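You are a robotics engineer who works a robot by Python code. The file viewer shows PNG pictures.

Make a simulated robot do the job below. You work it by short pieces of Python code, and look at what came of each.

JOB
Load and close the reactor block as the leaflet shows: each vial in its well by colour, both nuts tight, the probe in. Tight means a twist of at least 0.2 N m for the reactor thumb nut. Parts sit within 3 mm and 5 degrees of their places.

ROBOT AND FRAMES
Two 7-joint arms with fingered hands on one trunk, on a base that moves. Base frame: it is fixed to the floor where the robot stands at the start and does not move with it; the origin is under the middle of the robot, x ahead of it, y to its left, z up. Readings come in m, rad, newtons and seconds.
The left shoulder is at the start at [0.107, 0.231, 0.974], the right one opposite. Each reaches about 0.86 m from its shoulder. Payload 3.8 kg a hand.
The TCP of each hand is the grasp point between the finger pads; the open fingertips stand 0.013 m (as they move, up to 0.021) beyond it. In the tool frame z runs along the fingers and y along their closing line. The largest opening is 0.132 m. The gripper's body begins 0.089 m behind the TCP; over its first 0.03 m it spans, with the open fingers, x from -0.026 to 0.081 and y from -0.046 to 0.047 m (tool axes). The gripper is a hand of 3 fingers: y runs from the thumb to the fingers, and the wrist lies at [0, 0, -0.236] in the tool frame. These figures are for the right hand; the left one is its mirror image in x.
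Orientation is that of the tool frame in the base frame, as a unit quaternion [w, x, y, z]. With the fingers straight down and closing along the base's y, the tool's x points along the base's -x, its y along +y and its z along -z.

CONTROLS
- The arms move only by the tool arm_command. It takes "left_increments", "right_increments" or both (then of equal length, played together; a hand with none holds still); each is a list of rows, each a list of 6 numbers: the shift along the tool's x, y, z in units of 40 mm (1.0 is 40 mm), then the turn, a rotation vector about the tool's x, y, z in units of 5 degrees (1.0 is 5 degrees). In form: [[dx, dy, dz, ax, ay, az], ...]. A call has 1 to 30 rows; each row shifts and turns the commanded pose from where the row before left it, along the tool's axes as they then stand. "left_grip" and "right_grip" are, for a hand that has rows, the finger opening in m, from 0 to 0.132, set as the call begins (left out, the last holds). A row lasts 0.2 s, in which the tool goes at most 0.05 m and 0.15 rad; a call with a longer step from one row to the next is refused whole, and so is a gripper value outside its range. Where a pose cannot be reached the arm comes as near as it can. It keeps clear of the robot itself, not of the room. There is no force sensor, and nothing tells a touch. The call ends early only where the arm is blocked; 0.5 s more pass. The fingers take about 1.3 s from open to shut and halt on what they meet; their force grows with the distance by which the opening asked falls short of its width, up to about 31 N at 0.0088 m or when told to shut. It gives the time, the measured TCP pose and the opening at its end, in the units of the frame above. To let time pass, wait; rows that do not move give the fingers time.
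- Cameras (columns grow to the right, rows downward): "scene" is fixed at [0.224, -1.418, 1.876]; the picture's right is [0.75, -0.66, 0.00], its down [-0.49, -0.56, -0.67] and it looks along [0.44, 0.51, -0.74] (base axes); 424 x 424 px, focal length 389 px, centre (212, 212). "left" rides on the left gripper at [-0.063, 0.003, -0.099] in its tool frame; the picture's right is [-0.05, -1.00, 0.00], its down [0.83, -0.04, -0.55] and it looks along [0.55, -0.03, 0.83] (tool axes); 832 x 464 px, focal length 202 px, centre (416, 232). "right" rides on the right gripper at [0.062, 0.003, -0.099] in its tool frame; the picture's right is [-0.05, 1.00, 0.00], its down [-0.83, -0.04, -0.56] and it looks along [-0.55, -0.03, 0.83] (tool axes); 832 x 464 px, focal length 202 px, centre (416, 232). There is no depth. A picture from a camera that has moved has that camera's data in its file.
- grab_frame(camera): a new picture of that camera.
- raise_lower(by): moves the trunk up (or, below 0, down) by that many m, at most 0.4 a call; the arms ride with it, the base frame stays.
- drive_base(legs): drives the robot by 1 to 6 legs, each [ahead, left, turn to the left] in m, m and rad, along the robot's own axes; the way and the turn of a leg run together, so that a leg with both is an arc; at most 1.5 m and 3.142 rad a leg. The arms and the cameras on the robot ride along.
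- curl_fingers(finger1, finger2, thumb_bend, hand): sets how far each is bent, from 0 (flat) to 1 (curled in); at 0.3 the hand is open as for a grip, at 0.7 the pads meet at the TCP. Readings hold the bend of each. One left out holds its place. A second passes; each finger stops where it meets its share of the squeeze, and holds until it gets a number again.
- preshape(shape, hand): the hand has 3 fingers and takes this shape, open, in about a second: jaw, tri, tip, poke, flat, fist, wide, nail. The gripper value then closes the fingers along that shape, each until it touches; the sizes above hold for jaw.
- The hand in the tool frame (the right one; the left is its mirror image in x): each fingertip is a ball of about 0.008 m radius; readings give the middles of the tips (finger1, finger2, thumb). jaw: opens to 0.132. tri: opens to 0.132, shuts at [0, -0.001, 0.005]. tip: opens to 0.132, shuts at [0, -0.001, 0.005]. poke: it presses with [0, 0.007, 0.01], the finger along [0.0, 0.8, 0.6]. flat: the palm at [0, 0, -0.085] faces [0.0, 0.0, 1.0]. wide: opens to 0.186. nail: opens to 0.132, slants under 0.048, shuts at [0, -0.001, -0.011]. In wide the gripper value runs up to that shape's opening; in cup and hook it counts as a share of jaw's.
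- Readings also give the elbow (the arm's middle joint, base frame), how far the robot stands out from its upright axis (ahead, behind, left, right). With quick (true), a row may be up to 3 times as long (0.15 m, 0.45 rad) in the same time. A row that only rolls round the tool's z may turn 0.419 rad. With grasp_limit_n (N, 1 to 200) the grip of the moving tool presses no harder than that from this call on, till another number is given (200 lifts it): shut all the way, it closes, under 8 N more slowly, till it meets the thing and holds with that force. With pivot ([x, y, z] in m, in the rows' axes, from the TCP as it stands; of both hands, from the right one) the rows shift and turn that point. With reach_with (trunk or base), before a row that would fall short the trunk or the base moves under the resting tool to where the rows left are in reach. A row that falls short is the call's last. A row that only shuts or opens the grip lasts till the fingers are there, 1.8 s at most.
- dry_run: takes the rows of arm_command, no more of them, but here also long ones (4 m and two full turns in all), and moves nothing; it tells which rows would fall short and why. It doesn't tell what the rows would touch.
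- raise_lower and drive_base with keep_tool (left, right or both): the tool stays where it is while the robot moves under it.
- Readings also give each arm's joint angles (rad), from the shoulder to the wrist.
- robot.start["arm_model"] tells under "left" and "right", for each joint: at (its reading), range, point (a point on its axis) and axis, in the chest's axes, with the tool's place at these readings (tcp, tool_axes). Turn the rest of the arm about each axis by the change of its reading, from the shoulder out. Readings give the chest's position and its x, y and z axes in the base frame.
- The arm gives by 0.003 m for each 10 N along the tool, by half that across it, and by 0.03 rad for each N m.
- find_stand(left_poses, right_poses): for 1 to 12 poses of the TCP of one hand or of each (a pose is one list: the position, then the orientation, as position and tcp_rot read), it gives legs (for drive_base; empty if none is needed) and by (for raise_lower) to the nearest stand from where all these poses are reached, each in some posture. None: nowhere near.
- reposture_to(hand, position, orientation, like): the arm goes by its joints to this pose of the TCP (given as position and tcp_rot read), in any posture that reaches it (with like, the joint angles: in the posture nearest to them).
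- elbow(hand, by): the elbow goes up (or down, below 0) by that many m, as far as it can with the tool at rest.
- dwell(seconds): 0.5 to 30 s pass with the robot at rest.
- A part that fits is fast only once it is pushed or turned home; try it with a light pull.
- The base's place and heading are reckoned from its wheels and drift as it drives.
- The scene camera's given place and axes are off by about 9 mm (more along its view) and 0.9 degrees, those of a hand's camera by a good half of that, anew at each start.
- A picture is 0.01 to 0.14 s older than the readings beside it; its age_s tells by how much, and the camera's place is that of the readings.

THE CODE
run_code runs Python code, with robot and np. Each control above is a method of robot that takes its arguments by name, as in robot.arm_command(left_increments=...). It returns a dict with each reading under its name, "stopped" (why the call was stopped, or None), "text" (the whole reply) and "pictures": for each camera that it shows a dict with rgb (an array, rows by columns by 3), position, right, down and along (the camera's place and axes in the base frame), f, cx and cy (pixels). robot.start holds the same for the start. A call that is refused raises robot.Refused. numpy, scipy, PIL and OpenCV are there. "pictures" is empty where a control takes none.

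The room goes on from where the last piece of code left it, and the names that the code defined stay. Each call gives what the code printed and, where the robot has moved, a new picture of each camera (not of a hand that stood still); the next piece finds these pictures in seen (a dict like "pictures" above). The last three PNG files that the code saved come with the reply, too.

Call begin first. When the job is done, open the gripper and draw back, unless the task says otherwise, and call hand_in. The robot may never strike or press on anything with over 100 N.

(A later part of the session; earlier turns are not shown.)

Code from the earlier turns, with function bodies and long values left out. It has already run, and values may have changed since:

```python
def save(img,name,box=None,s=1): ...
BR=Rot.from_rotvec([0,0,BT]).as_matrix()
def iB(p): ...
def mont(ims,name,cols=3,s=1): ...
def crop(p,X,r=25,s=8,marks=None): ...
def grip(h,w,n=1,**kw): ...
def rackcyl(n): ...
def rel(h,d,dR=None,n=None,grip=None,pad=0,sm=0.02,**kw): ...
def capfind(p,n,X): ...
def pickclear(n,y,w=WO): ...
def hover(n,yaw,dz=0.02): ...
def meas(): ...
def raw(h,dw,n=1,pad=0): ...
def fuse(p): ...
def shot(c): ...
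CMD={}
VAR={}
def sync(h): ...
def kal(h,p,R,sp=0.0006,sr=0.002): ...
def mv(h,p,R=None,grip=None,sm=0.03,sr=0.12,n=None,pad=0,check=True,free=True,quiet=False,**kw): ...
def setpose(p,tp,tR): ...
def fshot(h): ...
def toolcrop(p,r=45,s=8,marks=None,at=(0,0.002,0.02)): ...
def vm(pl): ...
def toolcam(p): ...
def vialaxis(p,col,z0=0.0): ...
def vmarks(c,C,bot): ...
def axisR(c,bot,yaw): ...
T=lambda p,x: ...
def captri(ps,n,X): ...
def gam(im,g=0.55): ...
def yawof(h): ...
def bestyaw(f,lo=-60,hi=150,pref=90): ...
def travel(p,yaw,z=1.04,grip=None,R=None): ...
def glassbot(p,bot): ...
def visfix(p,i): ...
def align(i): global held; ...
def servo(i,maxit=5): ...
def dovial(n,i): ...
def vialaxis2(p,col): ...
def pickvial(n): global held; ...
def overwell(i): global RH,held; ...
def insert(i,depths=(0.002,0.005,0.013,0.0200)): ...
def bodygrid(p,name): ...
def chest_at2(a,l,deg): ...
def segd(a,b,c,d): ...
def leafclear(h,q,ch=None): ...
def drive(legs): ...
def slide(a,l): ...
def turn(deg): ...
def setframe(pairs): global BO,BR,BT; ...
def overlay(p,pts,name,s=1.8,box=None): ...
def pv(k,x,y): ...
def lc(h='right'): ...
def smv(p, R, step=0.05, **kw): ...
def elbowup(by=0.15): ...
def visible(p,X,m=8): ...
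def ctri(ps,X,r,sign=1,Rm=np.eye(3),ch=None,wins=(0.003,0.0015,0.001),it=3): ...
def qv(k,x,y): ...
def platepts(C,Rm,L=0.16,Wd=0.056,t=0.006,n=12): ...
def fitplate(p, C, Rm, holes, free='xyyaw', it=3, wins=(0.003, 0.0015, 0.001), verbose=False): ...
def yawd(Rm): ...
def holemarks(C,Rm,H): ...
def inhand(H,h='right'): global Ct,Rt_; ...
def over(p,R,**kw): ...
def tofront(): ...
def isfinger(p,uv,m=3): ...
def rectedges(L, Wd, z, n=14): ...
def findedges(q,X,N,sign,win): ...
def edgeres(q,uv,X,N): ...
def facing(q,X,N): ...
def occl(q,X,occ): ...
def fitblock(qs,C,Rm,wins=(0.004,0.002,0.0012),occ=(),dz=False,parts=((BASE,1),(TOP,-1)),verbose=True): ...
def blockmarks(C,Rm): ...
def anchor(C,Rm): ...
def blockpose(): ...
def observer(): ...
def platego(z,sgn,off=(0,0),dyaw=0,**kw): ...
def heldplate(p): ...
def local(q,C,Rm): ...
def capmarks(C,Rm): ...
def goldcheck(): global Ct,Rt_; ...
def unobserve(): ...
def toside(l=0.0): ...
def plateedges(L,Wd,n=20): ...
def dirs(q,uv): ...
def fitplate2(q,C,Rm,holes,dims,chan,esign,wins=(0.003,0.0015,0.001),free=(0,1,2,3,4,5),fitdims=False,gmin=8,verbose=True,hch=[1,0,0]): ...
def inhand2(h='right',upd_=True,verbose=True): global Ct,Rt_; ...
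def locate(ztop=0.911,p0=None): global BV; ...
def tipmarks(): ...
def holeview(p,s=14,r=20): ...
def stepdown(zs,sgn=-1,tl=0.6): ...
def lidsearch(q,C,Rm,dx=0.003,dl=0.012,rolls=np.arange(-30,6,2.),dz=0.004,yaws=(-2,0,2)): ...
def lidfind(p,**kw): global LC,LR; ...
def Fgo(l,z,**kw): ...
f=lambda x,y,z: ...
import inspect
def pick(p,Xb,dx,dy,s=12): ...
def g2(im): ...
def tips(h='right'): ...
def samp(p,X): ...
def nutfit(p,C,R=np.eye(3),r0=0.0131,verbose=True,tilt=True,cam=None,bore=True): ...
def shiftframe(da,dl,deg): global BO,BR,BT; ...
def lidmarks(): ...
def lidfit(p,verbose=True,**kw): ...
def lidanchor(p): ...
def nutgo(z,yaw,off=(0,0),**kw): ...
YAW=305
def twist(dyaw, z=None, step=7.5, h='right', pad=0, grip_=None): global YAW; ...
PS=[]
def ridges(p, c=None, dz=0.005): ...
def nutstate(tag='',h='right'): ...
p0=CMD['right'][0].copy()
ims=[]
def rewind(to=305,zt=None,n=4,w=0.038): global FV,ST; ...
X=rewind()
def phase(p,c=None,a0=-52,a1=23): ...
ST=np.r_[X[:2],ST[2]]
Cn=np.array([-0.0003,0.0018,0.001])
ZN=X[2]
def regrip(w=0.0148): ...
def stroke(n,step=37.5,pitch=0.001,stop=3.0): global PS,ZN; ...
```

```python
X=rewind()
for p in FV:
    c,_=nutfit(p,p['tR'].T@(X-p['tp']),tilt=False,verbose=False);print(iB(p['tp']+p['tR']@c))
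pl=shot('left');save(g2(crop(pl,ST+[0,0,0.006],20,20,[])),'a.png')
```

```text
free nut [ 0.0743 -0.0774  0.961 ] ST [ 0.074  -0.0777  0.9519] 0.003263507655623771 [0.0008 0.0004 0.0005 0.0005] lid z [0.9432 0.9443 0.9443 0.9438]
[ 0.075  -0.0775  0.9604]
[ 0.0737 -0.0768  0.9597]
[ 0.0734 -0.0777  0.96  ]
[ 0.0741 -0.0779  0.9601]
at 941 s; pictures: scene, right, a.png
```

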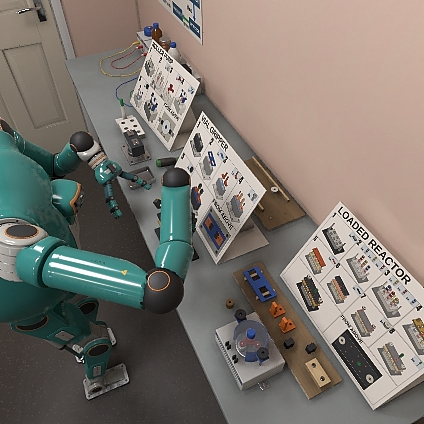

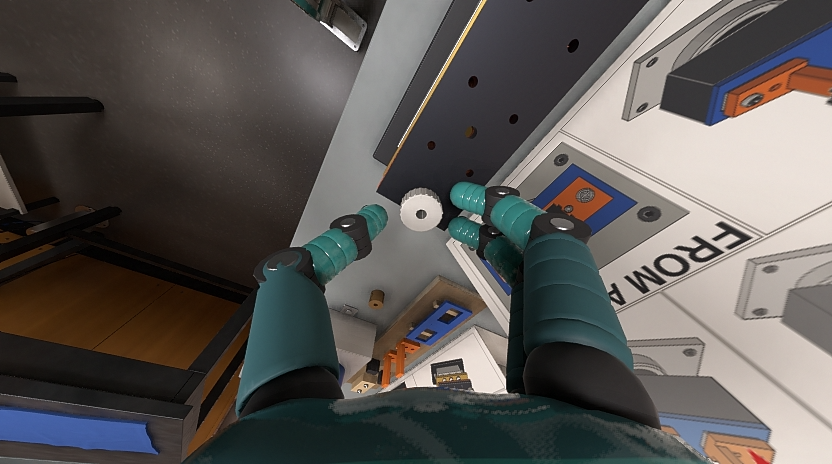

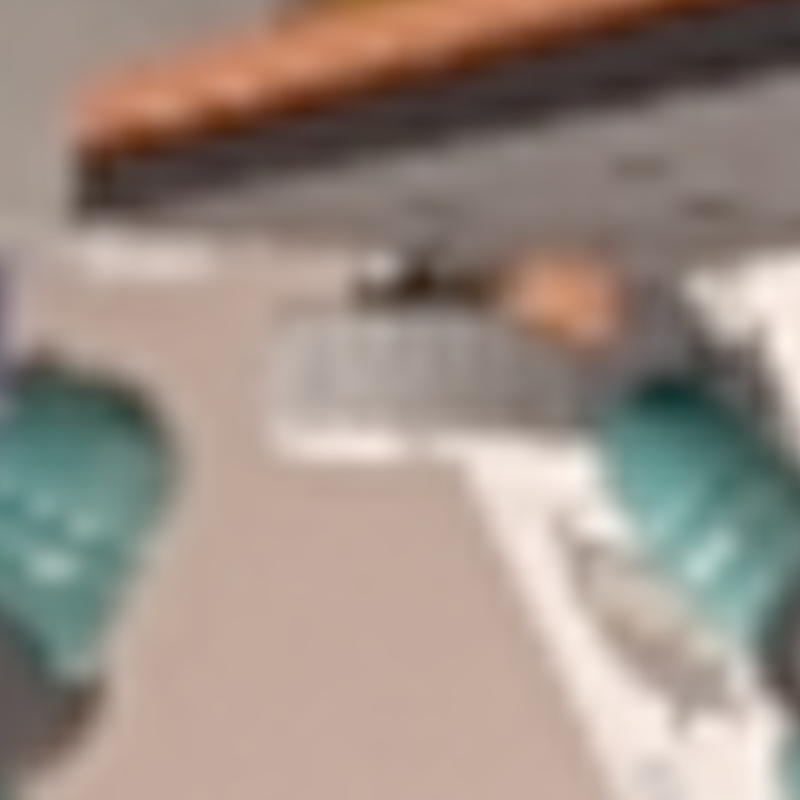

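```python
def remeasure():
    global ST,ZN
    Xs=[]
    for p in FV:
        c,_=nutfit(p,p['tR'].T@(X-p['tp']),tilt=False,verbose=False);Xs.append(p['tp']+p['tR']@c)
    m=np.mean(Xs,0);ST=np.r_[m[:2],ST[2]];ZN=m[2];print('nut',iB(m))
remeasure();Cn=np.array([-0.0003,0.0018,0.0001])
regrip();stroke(8,stop=3.5)
```

```text
nut [ 0.074  -0.0775  0.9601]
  nut [-0.18  1.87  0.54] normal [0. 0. 1.] bore 0.0033 res 0.00023 72 24
grip zcmd 0.9602 read [-0.2 -1.3  0.4] rot [ 0.01 -0.01  0.08] | lid [ 1.1 -1.7  0.8] yaw 0.21 | bore [422.04 218.78] w 0.0196
   phase [ 0.27 22.41] [[11.7, 18.0, 5.2], [-12.1, 15.9, 4.5], [-0.2, -16.9, 3.0]]
start zcmd 0.9602 read [-0.2 -1.3  0.4] rot [ 0.01 -0.01  0.08] | lid [ 1.  -1.7  0.9] yaw 0.20 | bore [422.03 218.73] w 0.0196
yaw 267 zcmd 0.9601 read [ 0.2 -1.2  0.7] rot [ 0.11 -0.19  0.37] | lid [ 1.  -1.4  0.8] yaw 0.22 | bore [421.71 218.97] w 0.0196
   phase -2.8 amp 14.9 slip -3.0
yaw 230 zcmd 0.9599 read [ 0.6 -1.6  0.9] rot [-0.03 -0.03  0.18] | lid [ 0.8 -1.4  0.2] yaw 0.19 | bore [421.48 219.43] w 0.0196
   phase -4.8 amp 25.7 slip -2.0
yaw 192 zcmd 0.9598 read [ 0.7 -1.9  0.5] rot [-0.12  0.09  0.34] | lid [ 0.9 -1.2  0.4] yaw 0.25 | bore [421.48 219.82] w 0.0196
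   phase -5.2 amp 15.0 slip -0.4
yaw 155 zcmd 0.9597 read [ 0.3 -1.2  0.2] rot [ 0.14 -0.15  0.24] | lid [ 1.2 -1.4  1.1] yaw 0.04 | bore [421.43 219.9 ] w 0.0196
   phase -5.4 amp 21.7 slip -0.2
yaw 117 zcmd 0.9596 read [-0.3 -2.6  1. ] rot [-0.18 -0.04  0.23] | lid [ 0.8 -1.4  1. ] yaw 0.25 | bore [421.47 219.93] w 0.0195
   phase -6.0 amp 11.1 slip -0.7
yaw 80 zcmd 0.9595 read [ 0.4 -1.   1.5] rot [-0.1  -0.31  0.36] | lid [ 0.6 -1.9  1.9] yaw 0.41 | bore [421.56 220.02] w 0.0195
   phase -5.8 amp 17.4 slip 0.2
yaw 42 zcmd 0.9594 read [-0.  -1.5  0.9] rot [-0.15 -0.06 -0.15] | lid [ 0.4 -1.7  2.2] yaw -0.16 | bore [421.88 219.59] w 0.0194
   phase -5.3 amp 7.5 slip 0.6
yaw 5 zcmd 0.9593 read [ 0.2 -0.4  1.5] rot [-0.16 -0.01  0.04] | lid [ 0.8 -1.3  2.4] yaw -0.05 | bore [421.74 219.34] w 0.0181
   phase -7.1 amp 15.6 slip -1.8
at 956 s; pictures: scene, right, a.png
```

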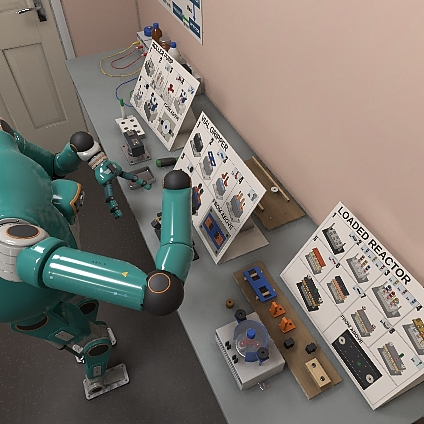

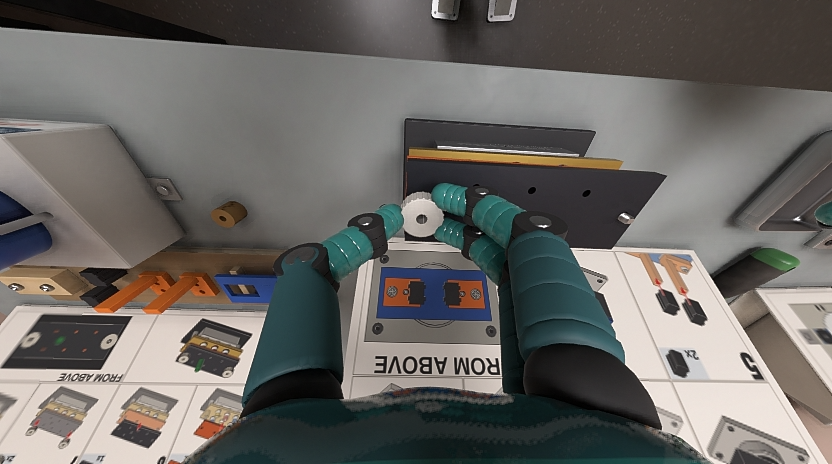

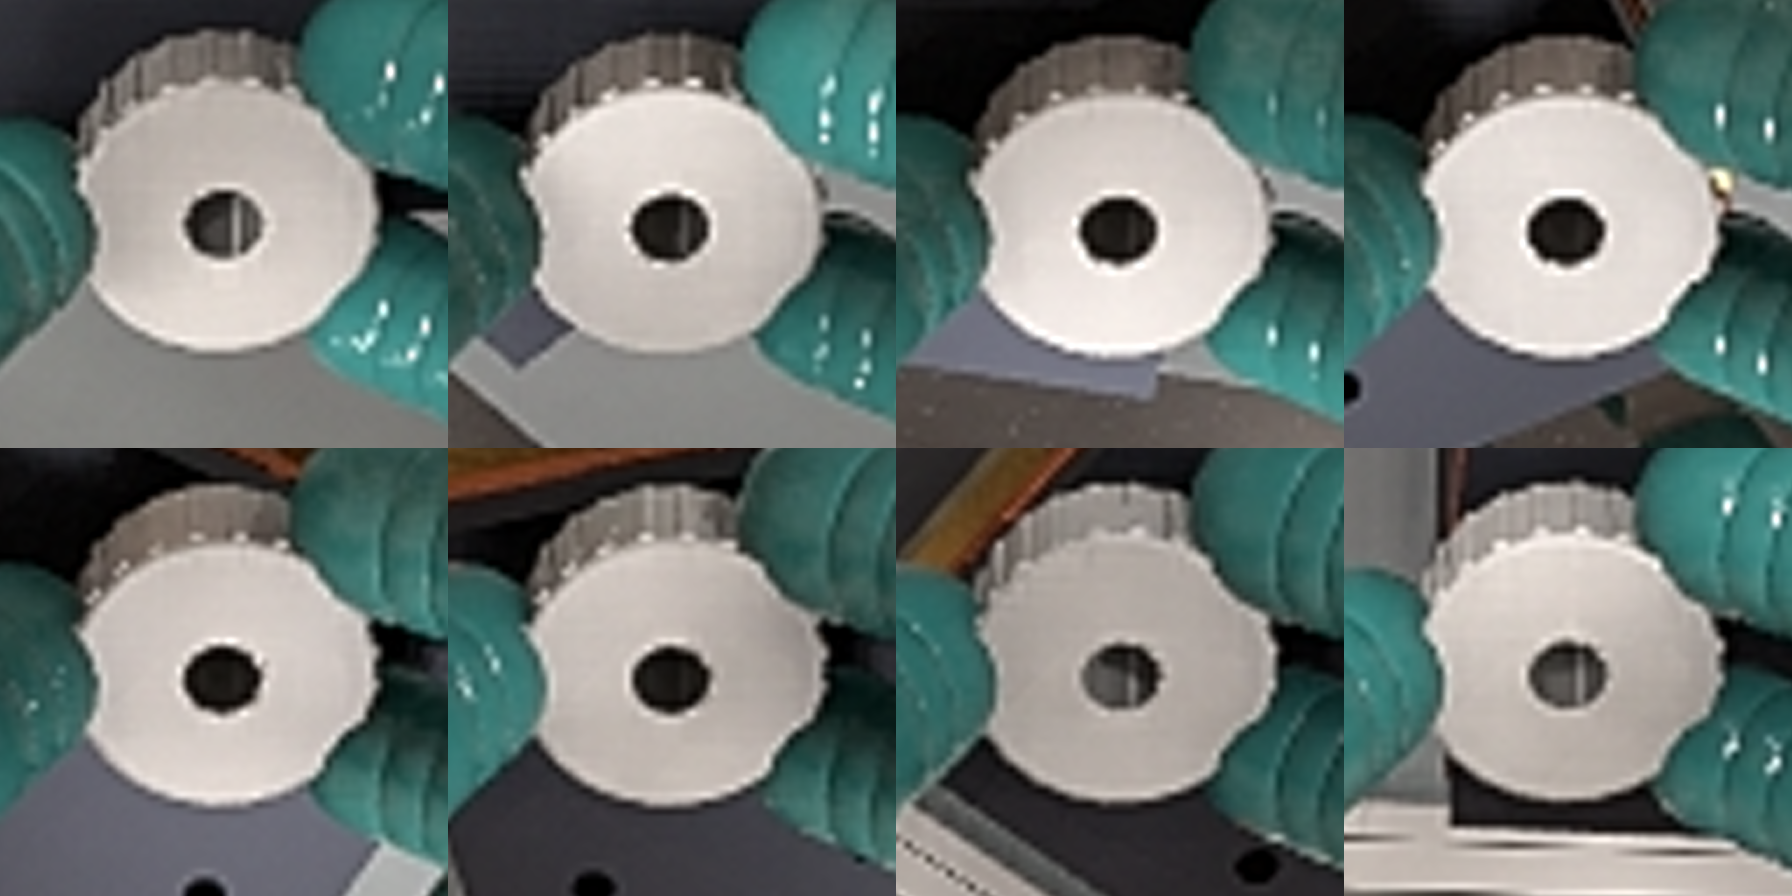

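```python
X=rewind();remeasure()
pl=shot('left');save(g2(crop(pl,ST+[0,0,0.006],20,20,[])),'b.png')
regrip();stroke(8,stop=3.8)
```

```text
free nut [ 0.0742 -0.0774  0.9588] ST [ 0.074  -0.0775  0.9519] 0.0033076538596537126 [0.     0.0004 0.0001 0.0005] lid z [0.9422 0.9427 0.9435 0.9429]
nut [ 0.0741 -0.0773  0.9584]
  nut [-0.54  2.02 -0.1 ] normal [ 0. -0.  1.] bore 0.0033 res 0.00023 72 24
grip zcmd 0.9585 read [-0.3 -1.7  1.1] rot [-0.23  0.05  0.22] | lid [ 0.7 -1.6  1.5] yaw 0.41 | bore [422.28 219.35] w 0.0201
   phase [-5.77 19.86] [[12.2, 16.2, 3.4], [-12.2, 16.0, 4.6], [-0.3, -16.4, 3.0]]
start zcmd 0.9585 read [-0.3 -1.7  1.1] rot [-0.23  0.05  0.22] | lid [ 0.7 -1.6  1.5] yaw 0.42 | bore [422.29 219.33] w 0.0201
yaw 267 zcmd 0.9584 read [ 0.5 -1.5  1.3] rot [-0.07 -0.14  0.05] | lid [ 0.9 -1.3  1.4] yaw -0.01 | bore [421.87 219.39] w 0.0201
   phase -5.4 amp 20.2 slip 0.5
yaw 230 zcmd 0.9583 read [ 0.7 -2.5  2. ] rot [-0.05  0.25  0.39] | lid [ 0.8 -1.4  1.4] yaw 0.41 | bore [421.55 219.35] w 0.0201
   phase -4.6 amp 25.3 slip 0.8
yaw 192 zcmd 0.9582 read [ 0.6 -1.4  1.3] rot [0.01 0.02 0.26] | lid [ 0.8 -1.2  1.3] yaw 0.34 | bore [421.77 219.71] w 0.0201
   phase -4.1 amp 13.9 slip 0.5
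yaw 155 zcmd 0.9581 read [ 1.1 -1.7  2.5] rot [-0.    0.07  0.31] | lid [ 0.7 -1.1  1.6] yaw 0.34 | bore [421.69 219.49] w 0.0199
   phase -4.2 amp 22.3 slip -0.1
yaw 117 zcmd 0.9580 read [ 0.6 -1.4  1.6] rot [ 0.22 -0.27 -0.03] | lid [ 1.1 -1.7  2.7] yaw -0.13 | bore [421.62 219.43] w 0.0199
   phase -3.8 amp 10.7 slip 0.4
yaw 80 zcmd 0.9579 read [ 0.8 -2.2  1.8] rot [ 0.04 -0.11  0.23] | lid [ 0.9 -1.5  2.2] yaw 0.22 | bore [421.85 219.52] w 0.0199
   phase -3.6 amp 16.6 slip 0.2
yaw 42 zcmd 0.9578 read [-0.4 -1.1  2.6] rot [-0.02 -0.1   0.01] | lid [ 0.7  3.3 -2.6] yaw -0.01 | bore [422.05 218.97] w 0.0194
   phase -1.6 amp 9.5 slip 2.0
yaw 5 zcmd 0.9576 read [ 1.1 -2.4  2.4] rot [0.12 0.06 0.02] | lid [ 1.1 -1.5  2.2] yaw -0.17 | bore [422.01 219.23] w 0.0193
   phase -3.1 amp 14.1 slip -1.5
at 986 s; pictures: scene, b.png, a.png
```

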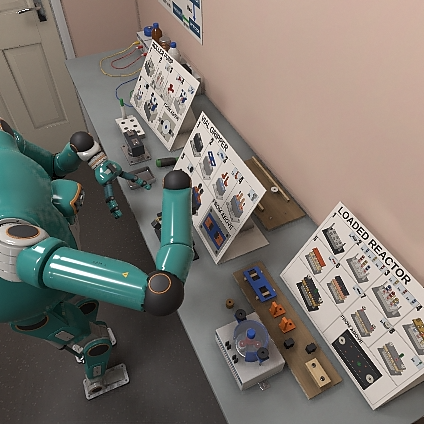

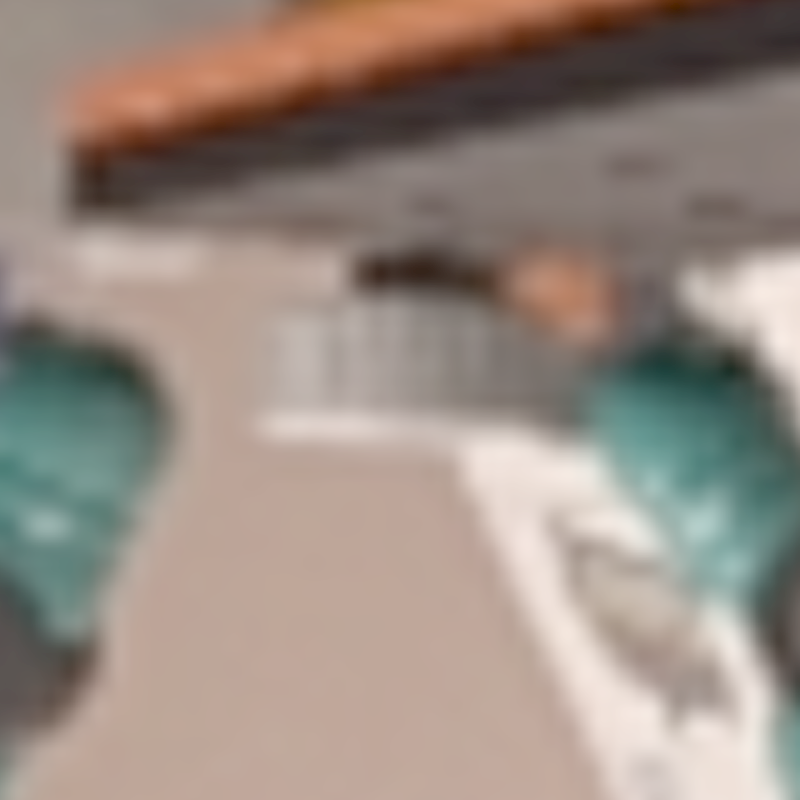

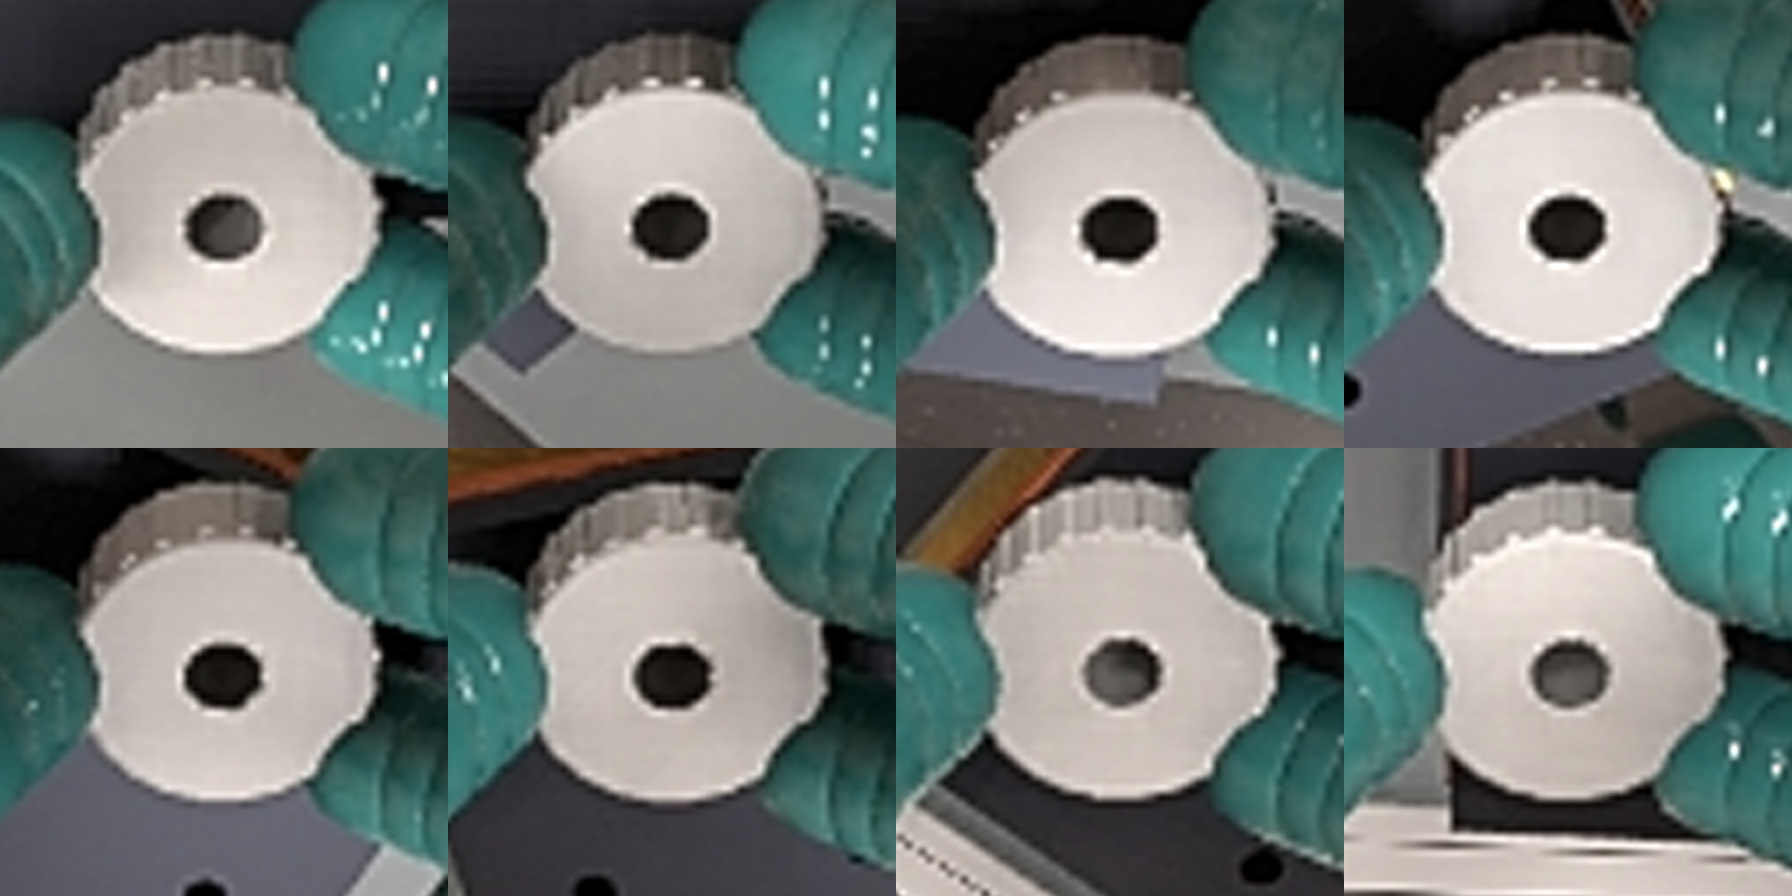

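```python
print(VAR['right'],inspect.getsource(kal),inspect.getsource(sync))
def rewind(to=305,n=4,w=0.038):
    global ST,FV,X
    grip('right',w,n=3);FV=[];twist(0.01,z=(CMD['right'][0]+CMD['right'][1]@Cn)[2]+0.003)
    VAR['right'][0]=VAR['right'][0]*0+0.001**2;d=(to-YAW)/n;z=(CMD['right'][0]+CMD['right'][1]@Cn)[2];E=[]
    for k in range(n):
        twist(d,z=z);p=shot('right');E.append(p['tp']-CMD['right'][0]);FV.append((p,CMD['right'][0].copy(),CMD['right'][1].copy()))
    e=np.mean(E,0);CMD['right'][0]=CMD['right'][0]+e;print('track',np.round(BR.T@e*1000,1))
    for p,a,b in FV: setpose(p,a+e,b)
    FV=[f[0] for f in FV]
    X,r,e=ctri(FV,np.r_[ST[:2],z-0.003]+e,0.0033,sign=1,wins=(0.0025,0.0012,0.001))
    hs=[lidfit(p,verbose=False,free=(0,1,2,5))[0][2] for p in FV]
    print('free nut',iB(X),'above lid %.1f'%((X[2]-np.median(hs))*1000),r,e,'lid z',np.round(hs,4))
    return X
X=rewind();remeasure()
pl=shot('left');save(g2(crop(pl,ST+[0,0,0.006],20,20,[])),'b.png')
```

```text
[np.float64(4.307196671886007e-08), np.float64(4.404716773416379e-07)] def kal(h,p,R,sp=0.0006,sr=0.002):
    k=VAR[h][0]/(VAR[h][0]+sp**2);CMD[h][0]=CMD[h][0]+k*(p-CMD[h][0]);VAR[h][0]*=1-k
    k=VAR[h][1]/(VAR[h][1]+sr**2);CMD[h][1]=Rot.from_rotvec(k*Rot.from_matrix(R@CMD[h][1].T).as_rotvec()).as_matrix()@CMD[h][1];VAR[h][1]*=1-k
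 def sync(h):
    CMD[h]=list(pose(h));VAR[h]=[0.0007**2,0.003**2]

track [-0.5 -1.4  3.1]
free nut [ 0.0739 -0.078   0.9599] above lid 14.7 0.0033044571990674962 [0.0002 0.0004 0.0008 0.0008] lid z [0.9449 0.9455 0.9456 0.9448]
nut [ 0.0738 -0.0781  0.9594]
at 1002 s; pictures: scene, right, b.png
```

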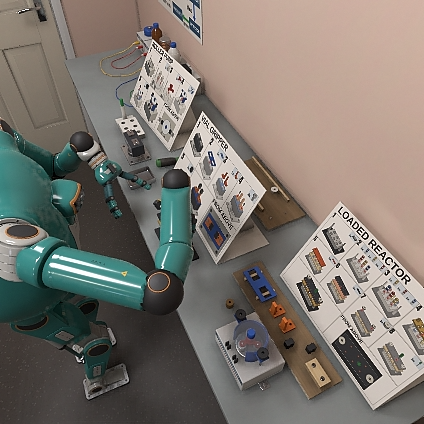

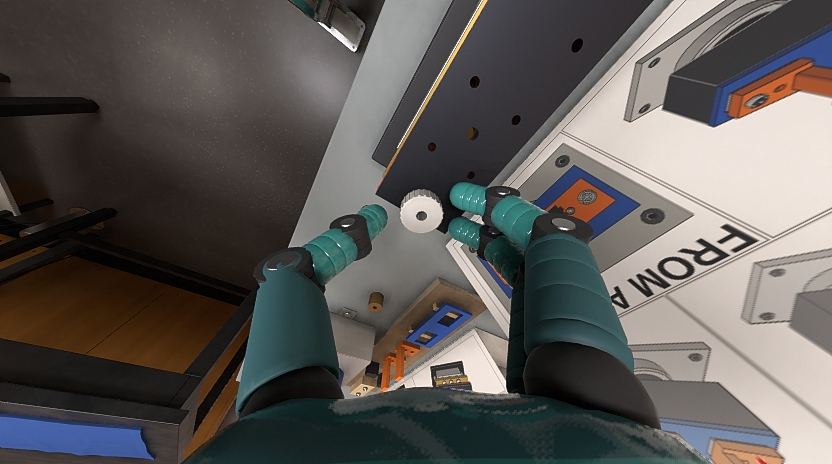

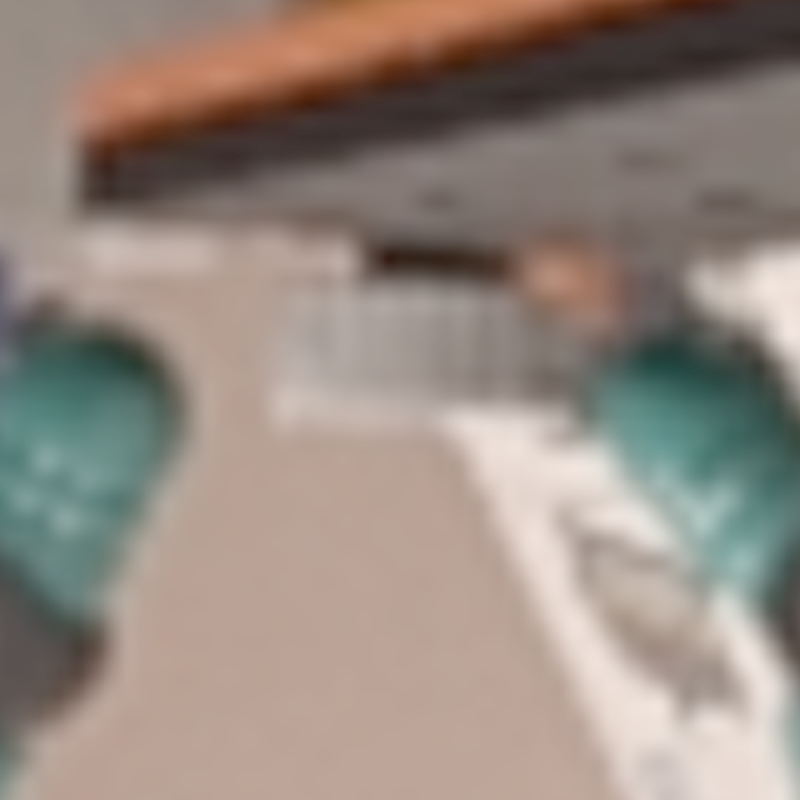

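```python
Cn=np.array([-0.0003,0.0018,0.0007])
regrip();stroke(12,step=22.5,pitch=0.0013,stop=3.8)
```

```text
nut [-0.49  1.98  0.24] normal [ 0. -0.  1.] bore 0.0034 res 0.00024 72 24
grip zcmd 0.9601 read [ 0.3 -0.8 -1.1] rot [-0.14 -0.05  0.11] | lid [ 0.9 -0.6 -0.8] yaw 0.31 | bore [422.16 219.48] w 0.0197
   phase [-4.06 16.93] [[11.8, 15.3, 4.4], [-11.6, 16.4, 3.9], [0.3, -15.8, 2.9]]
start zcmd 0.9601 read [ 0.3 -0.8 -1.1] rot [-0.14 -0.05  0.11] | lid [ 0.9 -0.7 -0.7] yaw 0.31 | bore [422.13 219.54] w 0.0197
yaw 282 zcmd 0.9600 read [-0.1 -0.3 -0.4] rot [-0.17 -0.    0.2 ] | lid [ 1.2 -0.4 -0.3] yaw 0.28 | bore [421.92 219.19] w 0.0189
   phase -5.5 amp 20.3 slip -1.6
yaw 260 zcmd 0.9599 read [ 1.2 -0.3  0. ] rot [-0.08  0.05  0.2 ] | lid [ 1.4 -0.5 -0.7] yaw 0.13 | bore [421.48 219.2 ] w 0.0192
   phase -5.5 amp 18.8 slip -0.0
yaw 237 zcmd 0.9599 read [ 1.  -1.5 -0.3] rot [-0.06  0.04  0.25] | lid [ 1.1 -0.6 -0.9] yaw 0.21 | bore [421.47 219.2 ] w 0.0186
   phase -6.3 amp 25.6 slip -0.7
yaw 215 zcmd 0.9598 read [ 0.9 -0.9 -0.4] rot [ 0.11 -0.01  0.36] | lid [ 1.2 -0.6 -0.6] yaw 0.42 | bore [421.27 219.26] w 0.0192
   phase -5.9 amp 25.1 slip 0.3
yaw 192 zcmd 0.9597 read [ 0.7 -0.8 -0.3] rot [ 0.13 -0.05  0.34] | lid [ 1.2 -0.4 -0.3] yaw 0.32 | bore [421.62 219.36] w 0.0181
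   phase -6.0 amp 18.0 slip -0.1
yaw 170 zcmd 0.9596 read [ 1.  -0.9 -0.3] rot [ 0.21 -0.09  0.11] | lid [ 1.3 -0.6 -0. ] yaw 0.03 | bore [421.49 219.38] w 0.0180
   phase -6.3 amp 25.1 slip -0.2
yaw 147 zcmd 0.9595 read [ 0.8 -0.2  0.3] rot [ 0.21 -0.13  0.23] | lid [ 1.5 -0.6  0.3] yaw 0.04 | bore [421.39 219.33] w 0.0179
   phase -6.1 amp 24.2 slip 0.2
yaw 125 zcmd 0.9594 read [ 0.6  0.  -0. ] rot [ 0.17 -0.17  0.02] | lid [ 1.5 -1.   0.9] yaw -0.10 | bore [421.54 219.07] w 0.0181
   phase -6.8 amp 12.5 slip -0.7
yaw 102 zcmd 0.9594 read [ 0.3 -1.   0.1] rot [ 0.14 -0.15 -0.05] | lid [ 1.2 -0.6  0.3] yaw -0.06 | bore [421.68 219.26] w 0.0181
   phase -6.8 amp 12.3 slip -0.0
yaw 80 zcmd 0.9593 read [-0.1 -1.  -1. ] rot [ 0.18 -0.1   0.08] | lid [ 1.2 -0.7  0.2] yaw 0.03 | bore [421.8  219.35] w 0.0181
   phase -6.0 amp 18.6 slip 0.8
yaw 57 zcmd 0.9592 read [ 0.6 -0.6 -0.1] rot [ 0.14 -0.09  0.02] | lid [ 1.1 -0.9  0.4] yaw -0.03 | bore [421.99 219.54] w 0.0182
   phase -5.3 amp 14.3 slip 0.8
yaw 35 zcmd 0.9591 read [ 0.8 -0.2  0.7] rot [-0.05 -0.22  0.21] | lid [ 0.7 -0.2 -0.3] yaw 0.41 | bore [422.03 219.4 ] w 0.0182
   phase -6.6 amp 9.3 slip -1.4
at 1017 s; pictures: scene, right, a.png
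```

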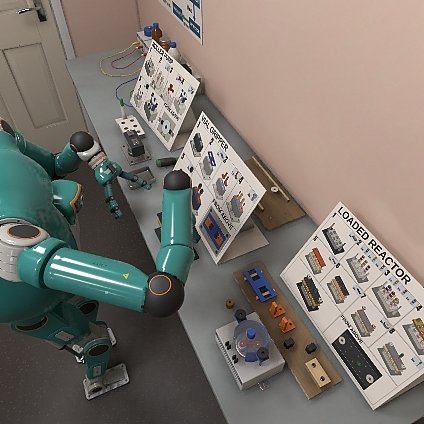

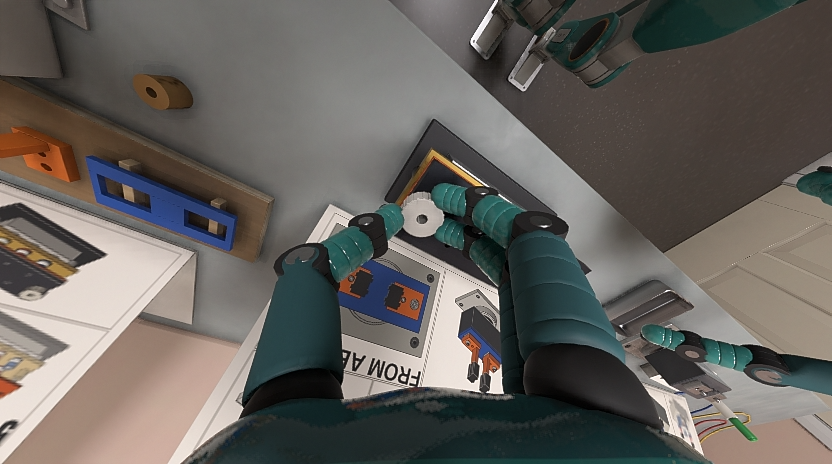

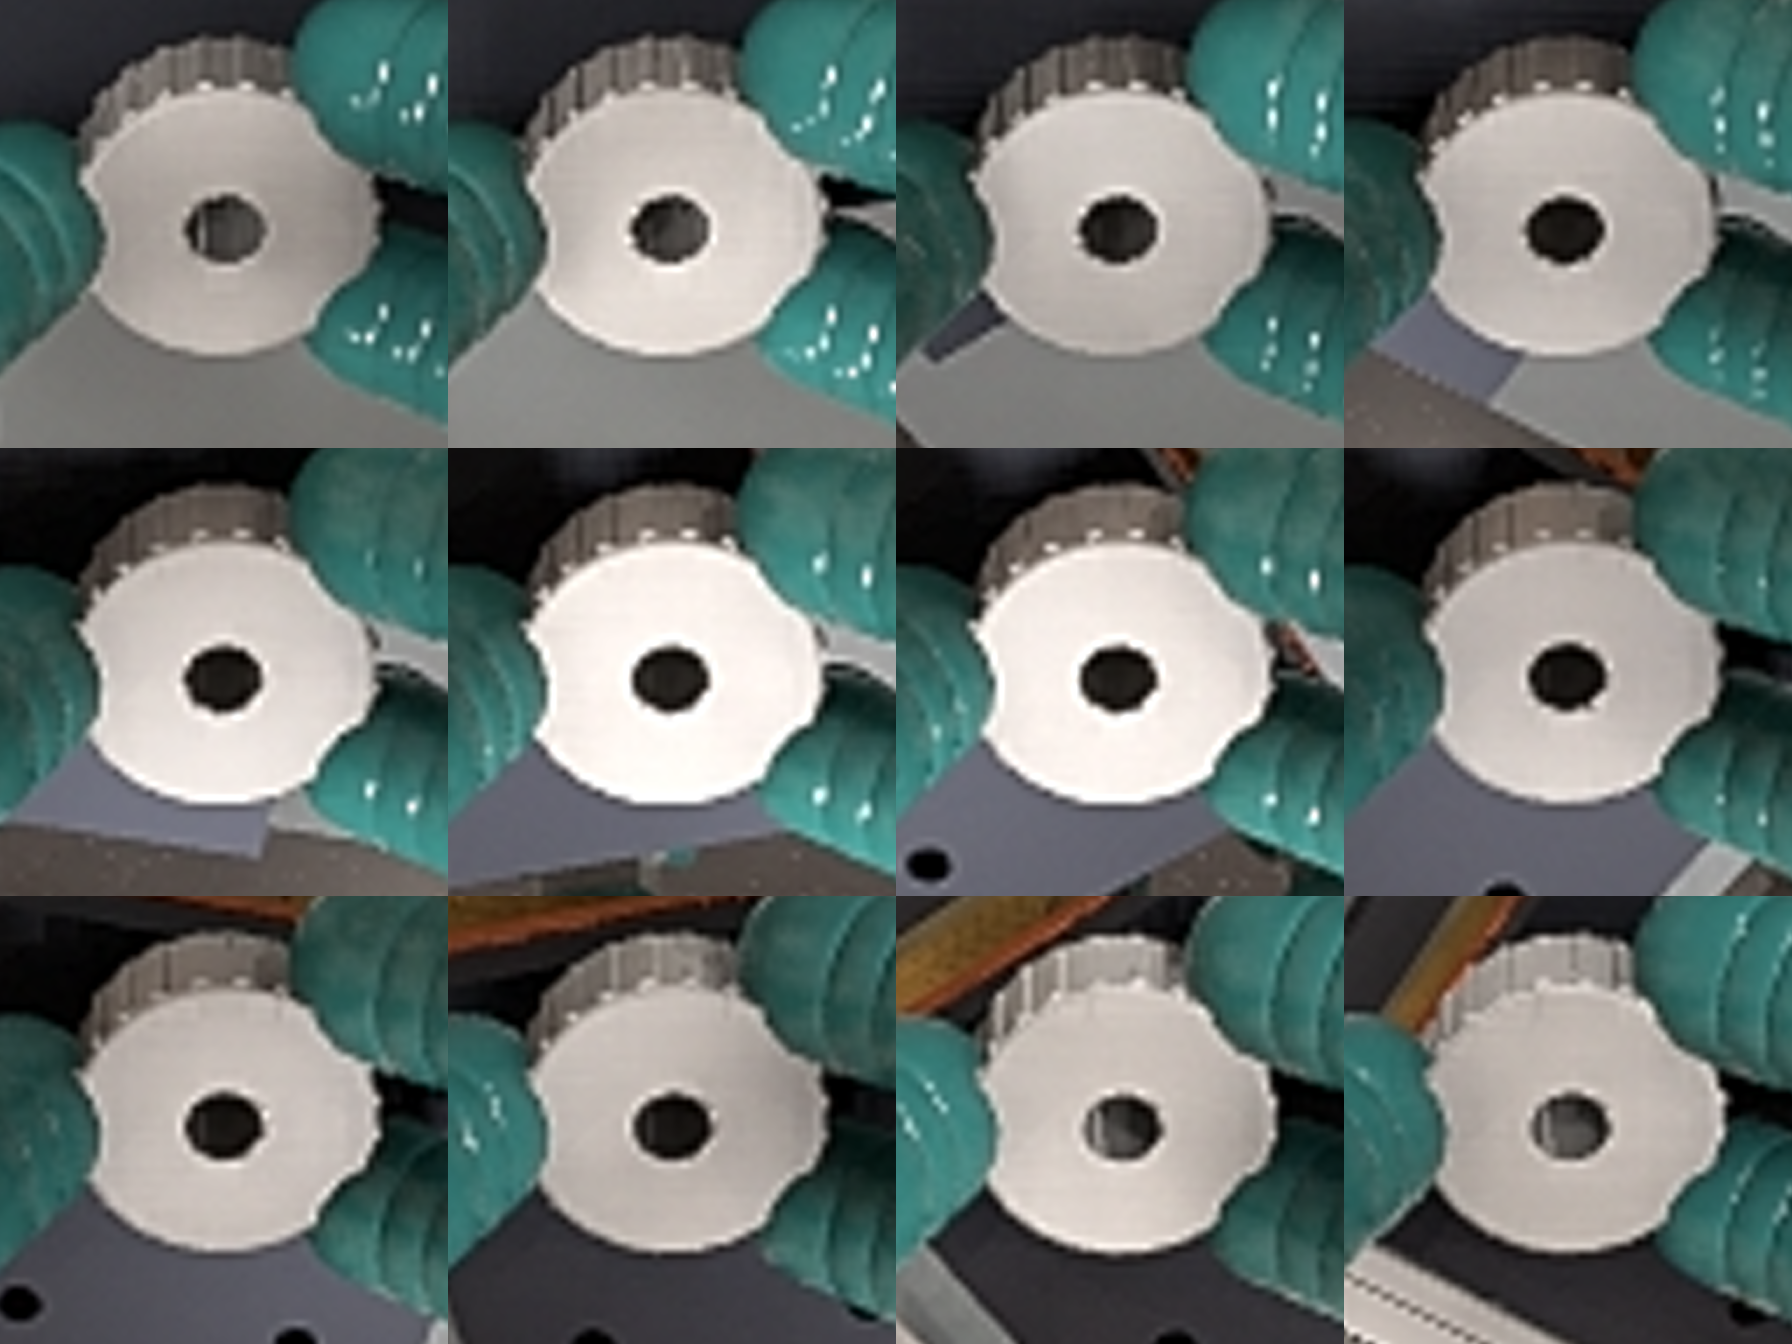

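```python
X=rewind();remeasure()
pl=shot('left');save(g2(crop(pl,ST+[0,0,0.006],20,20,[])),'b.png')
regrip();stroke(12,step=22.5,pitch=0.0013,stop=3.8)
```

```text
track [ 0.4 -1.5  0.2]
free nut [ 0.0744 -0.0786  0.9586] above lid 14.1 0.003306478750304962 [0.0006 0.0002 0.0003 0.0008] lid z [0.9443 0.9449 0.9446 0.9439]
nut [ 0.0744 -0.0787  0.958 ]
  nut [-0.48  0.96  0.66] normal [ 0. -0.  1.] bore 0.0034 res 0.00023 72 24
grip zcmd 0.9587 read [0.8 0.1 0.1] rot [-0.03 -0.15  0.31] | lid [0.6 0.3 0.3] yaw 0.38 | bore [421.24 219.55] w 0.0188
   phase [ 6.18 17.71] [[12.2, 15.3, 5.0], [-11.3, 16.6, 5.4], [0.3, -18.3, 4.5]]
start zcmd 0.9587 read [0.8 0.1 0.1] rot [-0.03 -0.15  0.31] | lid [ 0.9  0.3 -0.4] yaw 0.43 | bore [421.2  219.56] w 0.0188
yaw 282 zcmd 0.9586 read [ 0.4 -0.2  0.2] rot [-0.21 -0.1   0.22] | lid [0.9 0.1 0.2] yaw 0.17 | bore [421.27 219.12] w 0.0178
   phase -0.7 amp 18.6 slip -7.0
at 1032 s; pictures: scene, right, b.png, a.png
```

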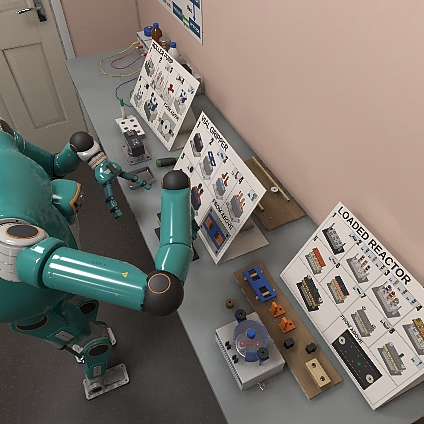

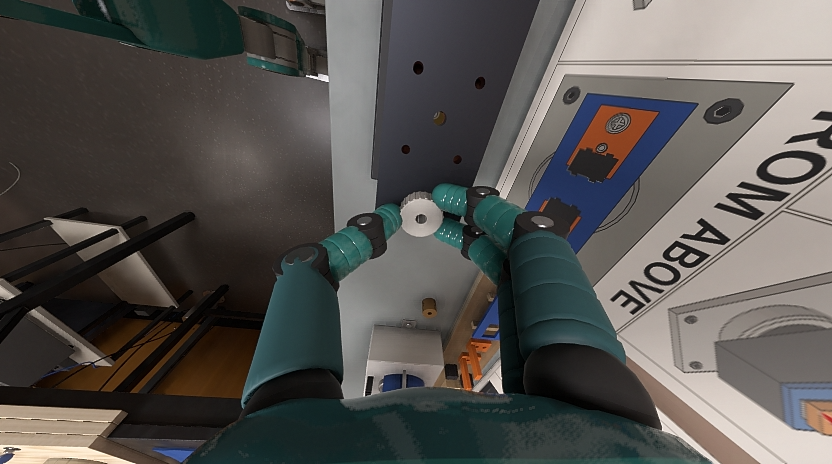

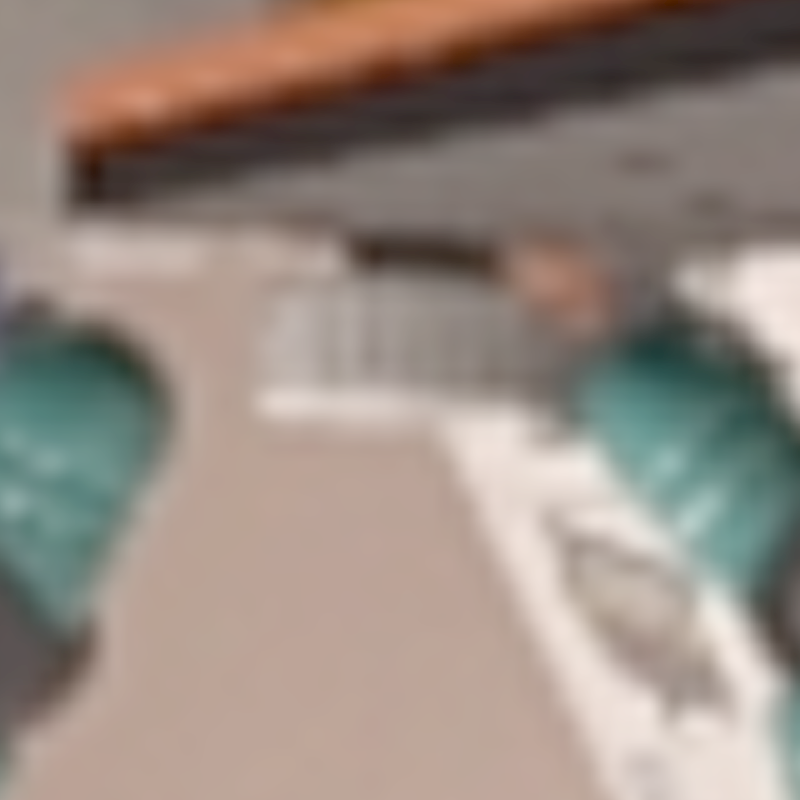

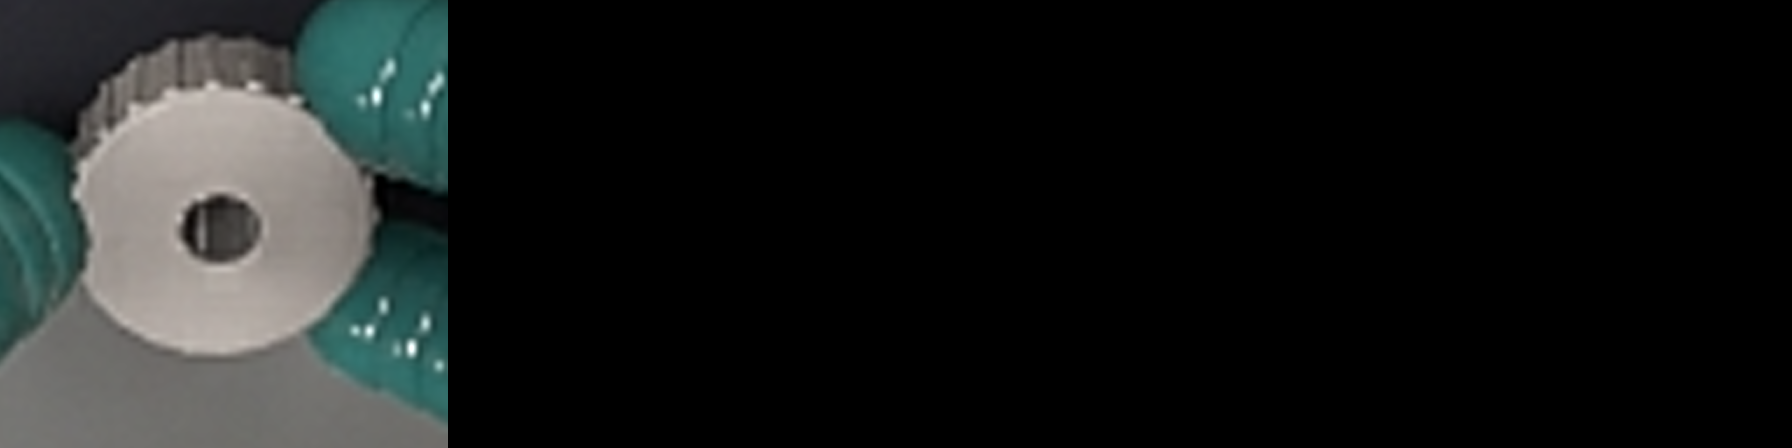

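```python
stroke(8,step=4,pitch=0.001,stop=99)
```

```text
start zcmd 0.9586 read [ 0.4 -0.2  0.2] rot [-0.21 -0.1   0.22] | lid [1.  0.1 0.2] yaw 0.15 | bore [421.26 219.15] w 0.0178
yaw 278 zcmd 0.9586 read [ 0.2 -0.3  0.5] rot [-0.18 -0.15 -0.17] | lid [0.8 0.  0.2] yaw -0.26 | bore [421.32 219.21] w 0.0184
   phase -0.9 amp 19.0 slip -0.4
yaw 274 zcmd 0.9586 read [0.6 0.9 0.2] rot [-0.15 -0.13  0.13] | lid [ 1.  -0.1 -0.3] yaw 0.02 | bore [421.33 219.1 ] w 0.0184
   phase -1.1 amp 17.4 slip -0.2
yaw 270 zcmd 0.9586 read [0.5 1.4 0.3] rot [-0.15 -0.07  0.09] | lid [1.  0.1 0.3] yaw -0.00 | bore [421.18 219.17] w 0.0184
   phase -1.8 amp 13.3 slip -0.7
yaw 266 zcmd 0.9585 read [0.5 1.3 0.8] rot [-0.1  -0.07  0.03] | lid [ 1.  -0.1  0.2] yaw -0.14 | bore [421.17 219.31] w 0.0183
   phase -3.0 amp 19.7 slip -1.2
yaw 262 zcmd 0.9585 read [0.6 0.2 0.6] rot [-0.11 -0.07  0.23] | lid [ 0.8  0.  -0.2] yaw 0.06 | bore [421.09 219.45] w 0.0183
   phase -3.0 amp 20.9 slip -0.1
yaw 258 zcmd 0.9585 read [0.3 0.3 0.4] rot [-0.02 -0.11 -0.17] | lid [0.9 0.2 0.1] yaw -0.22 | bore [421.11 219.43] w 0.0184
   phase -3.3 amp 23.1 slip -0.2
yaw 254 zcmd 0.9585 read [0.2 0.5 0.7] rot [-0.06 -0.03 -0.14] | lid [ 0.9 -0.2  0.2] yaw -0.27 | bore [421.12 219.28] w 0.0184
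   phase -3.7 amp 22.7 slip -0.5
yaw 250 zcmd 0.9585 read [0.2 0.  0.9] rot [-0.12 -0.13 -0.19] | lid [ 0.8 -0.1  0.2] yaw -0.31 | bore [421.1  219.28] w 0.0184
   phase -3.8 amp 25.4 slip -0.0
at 1037 s; pictures: scene, right, a.png
```

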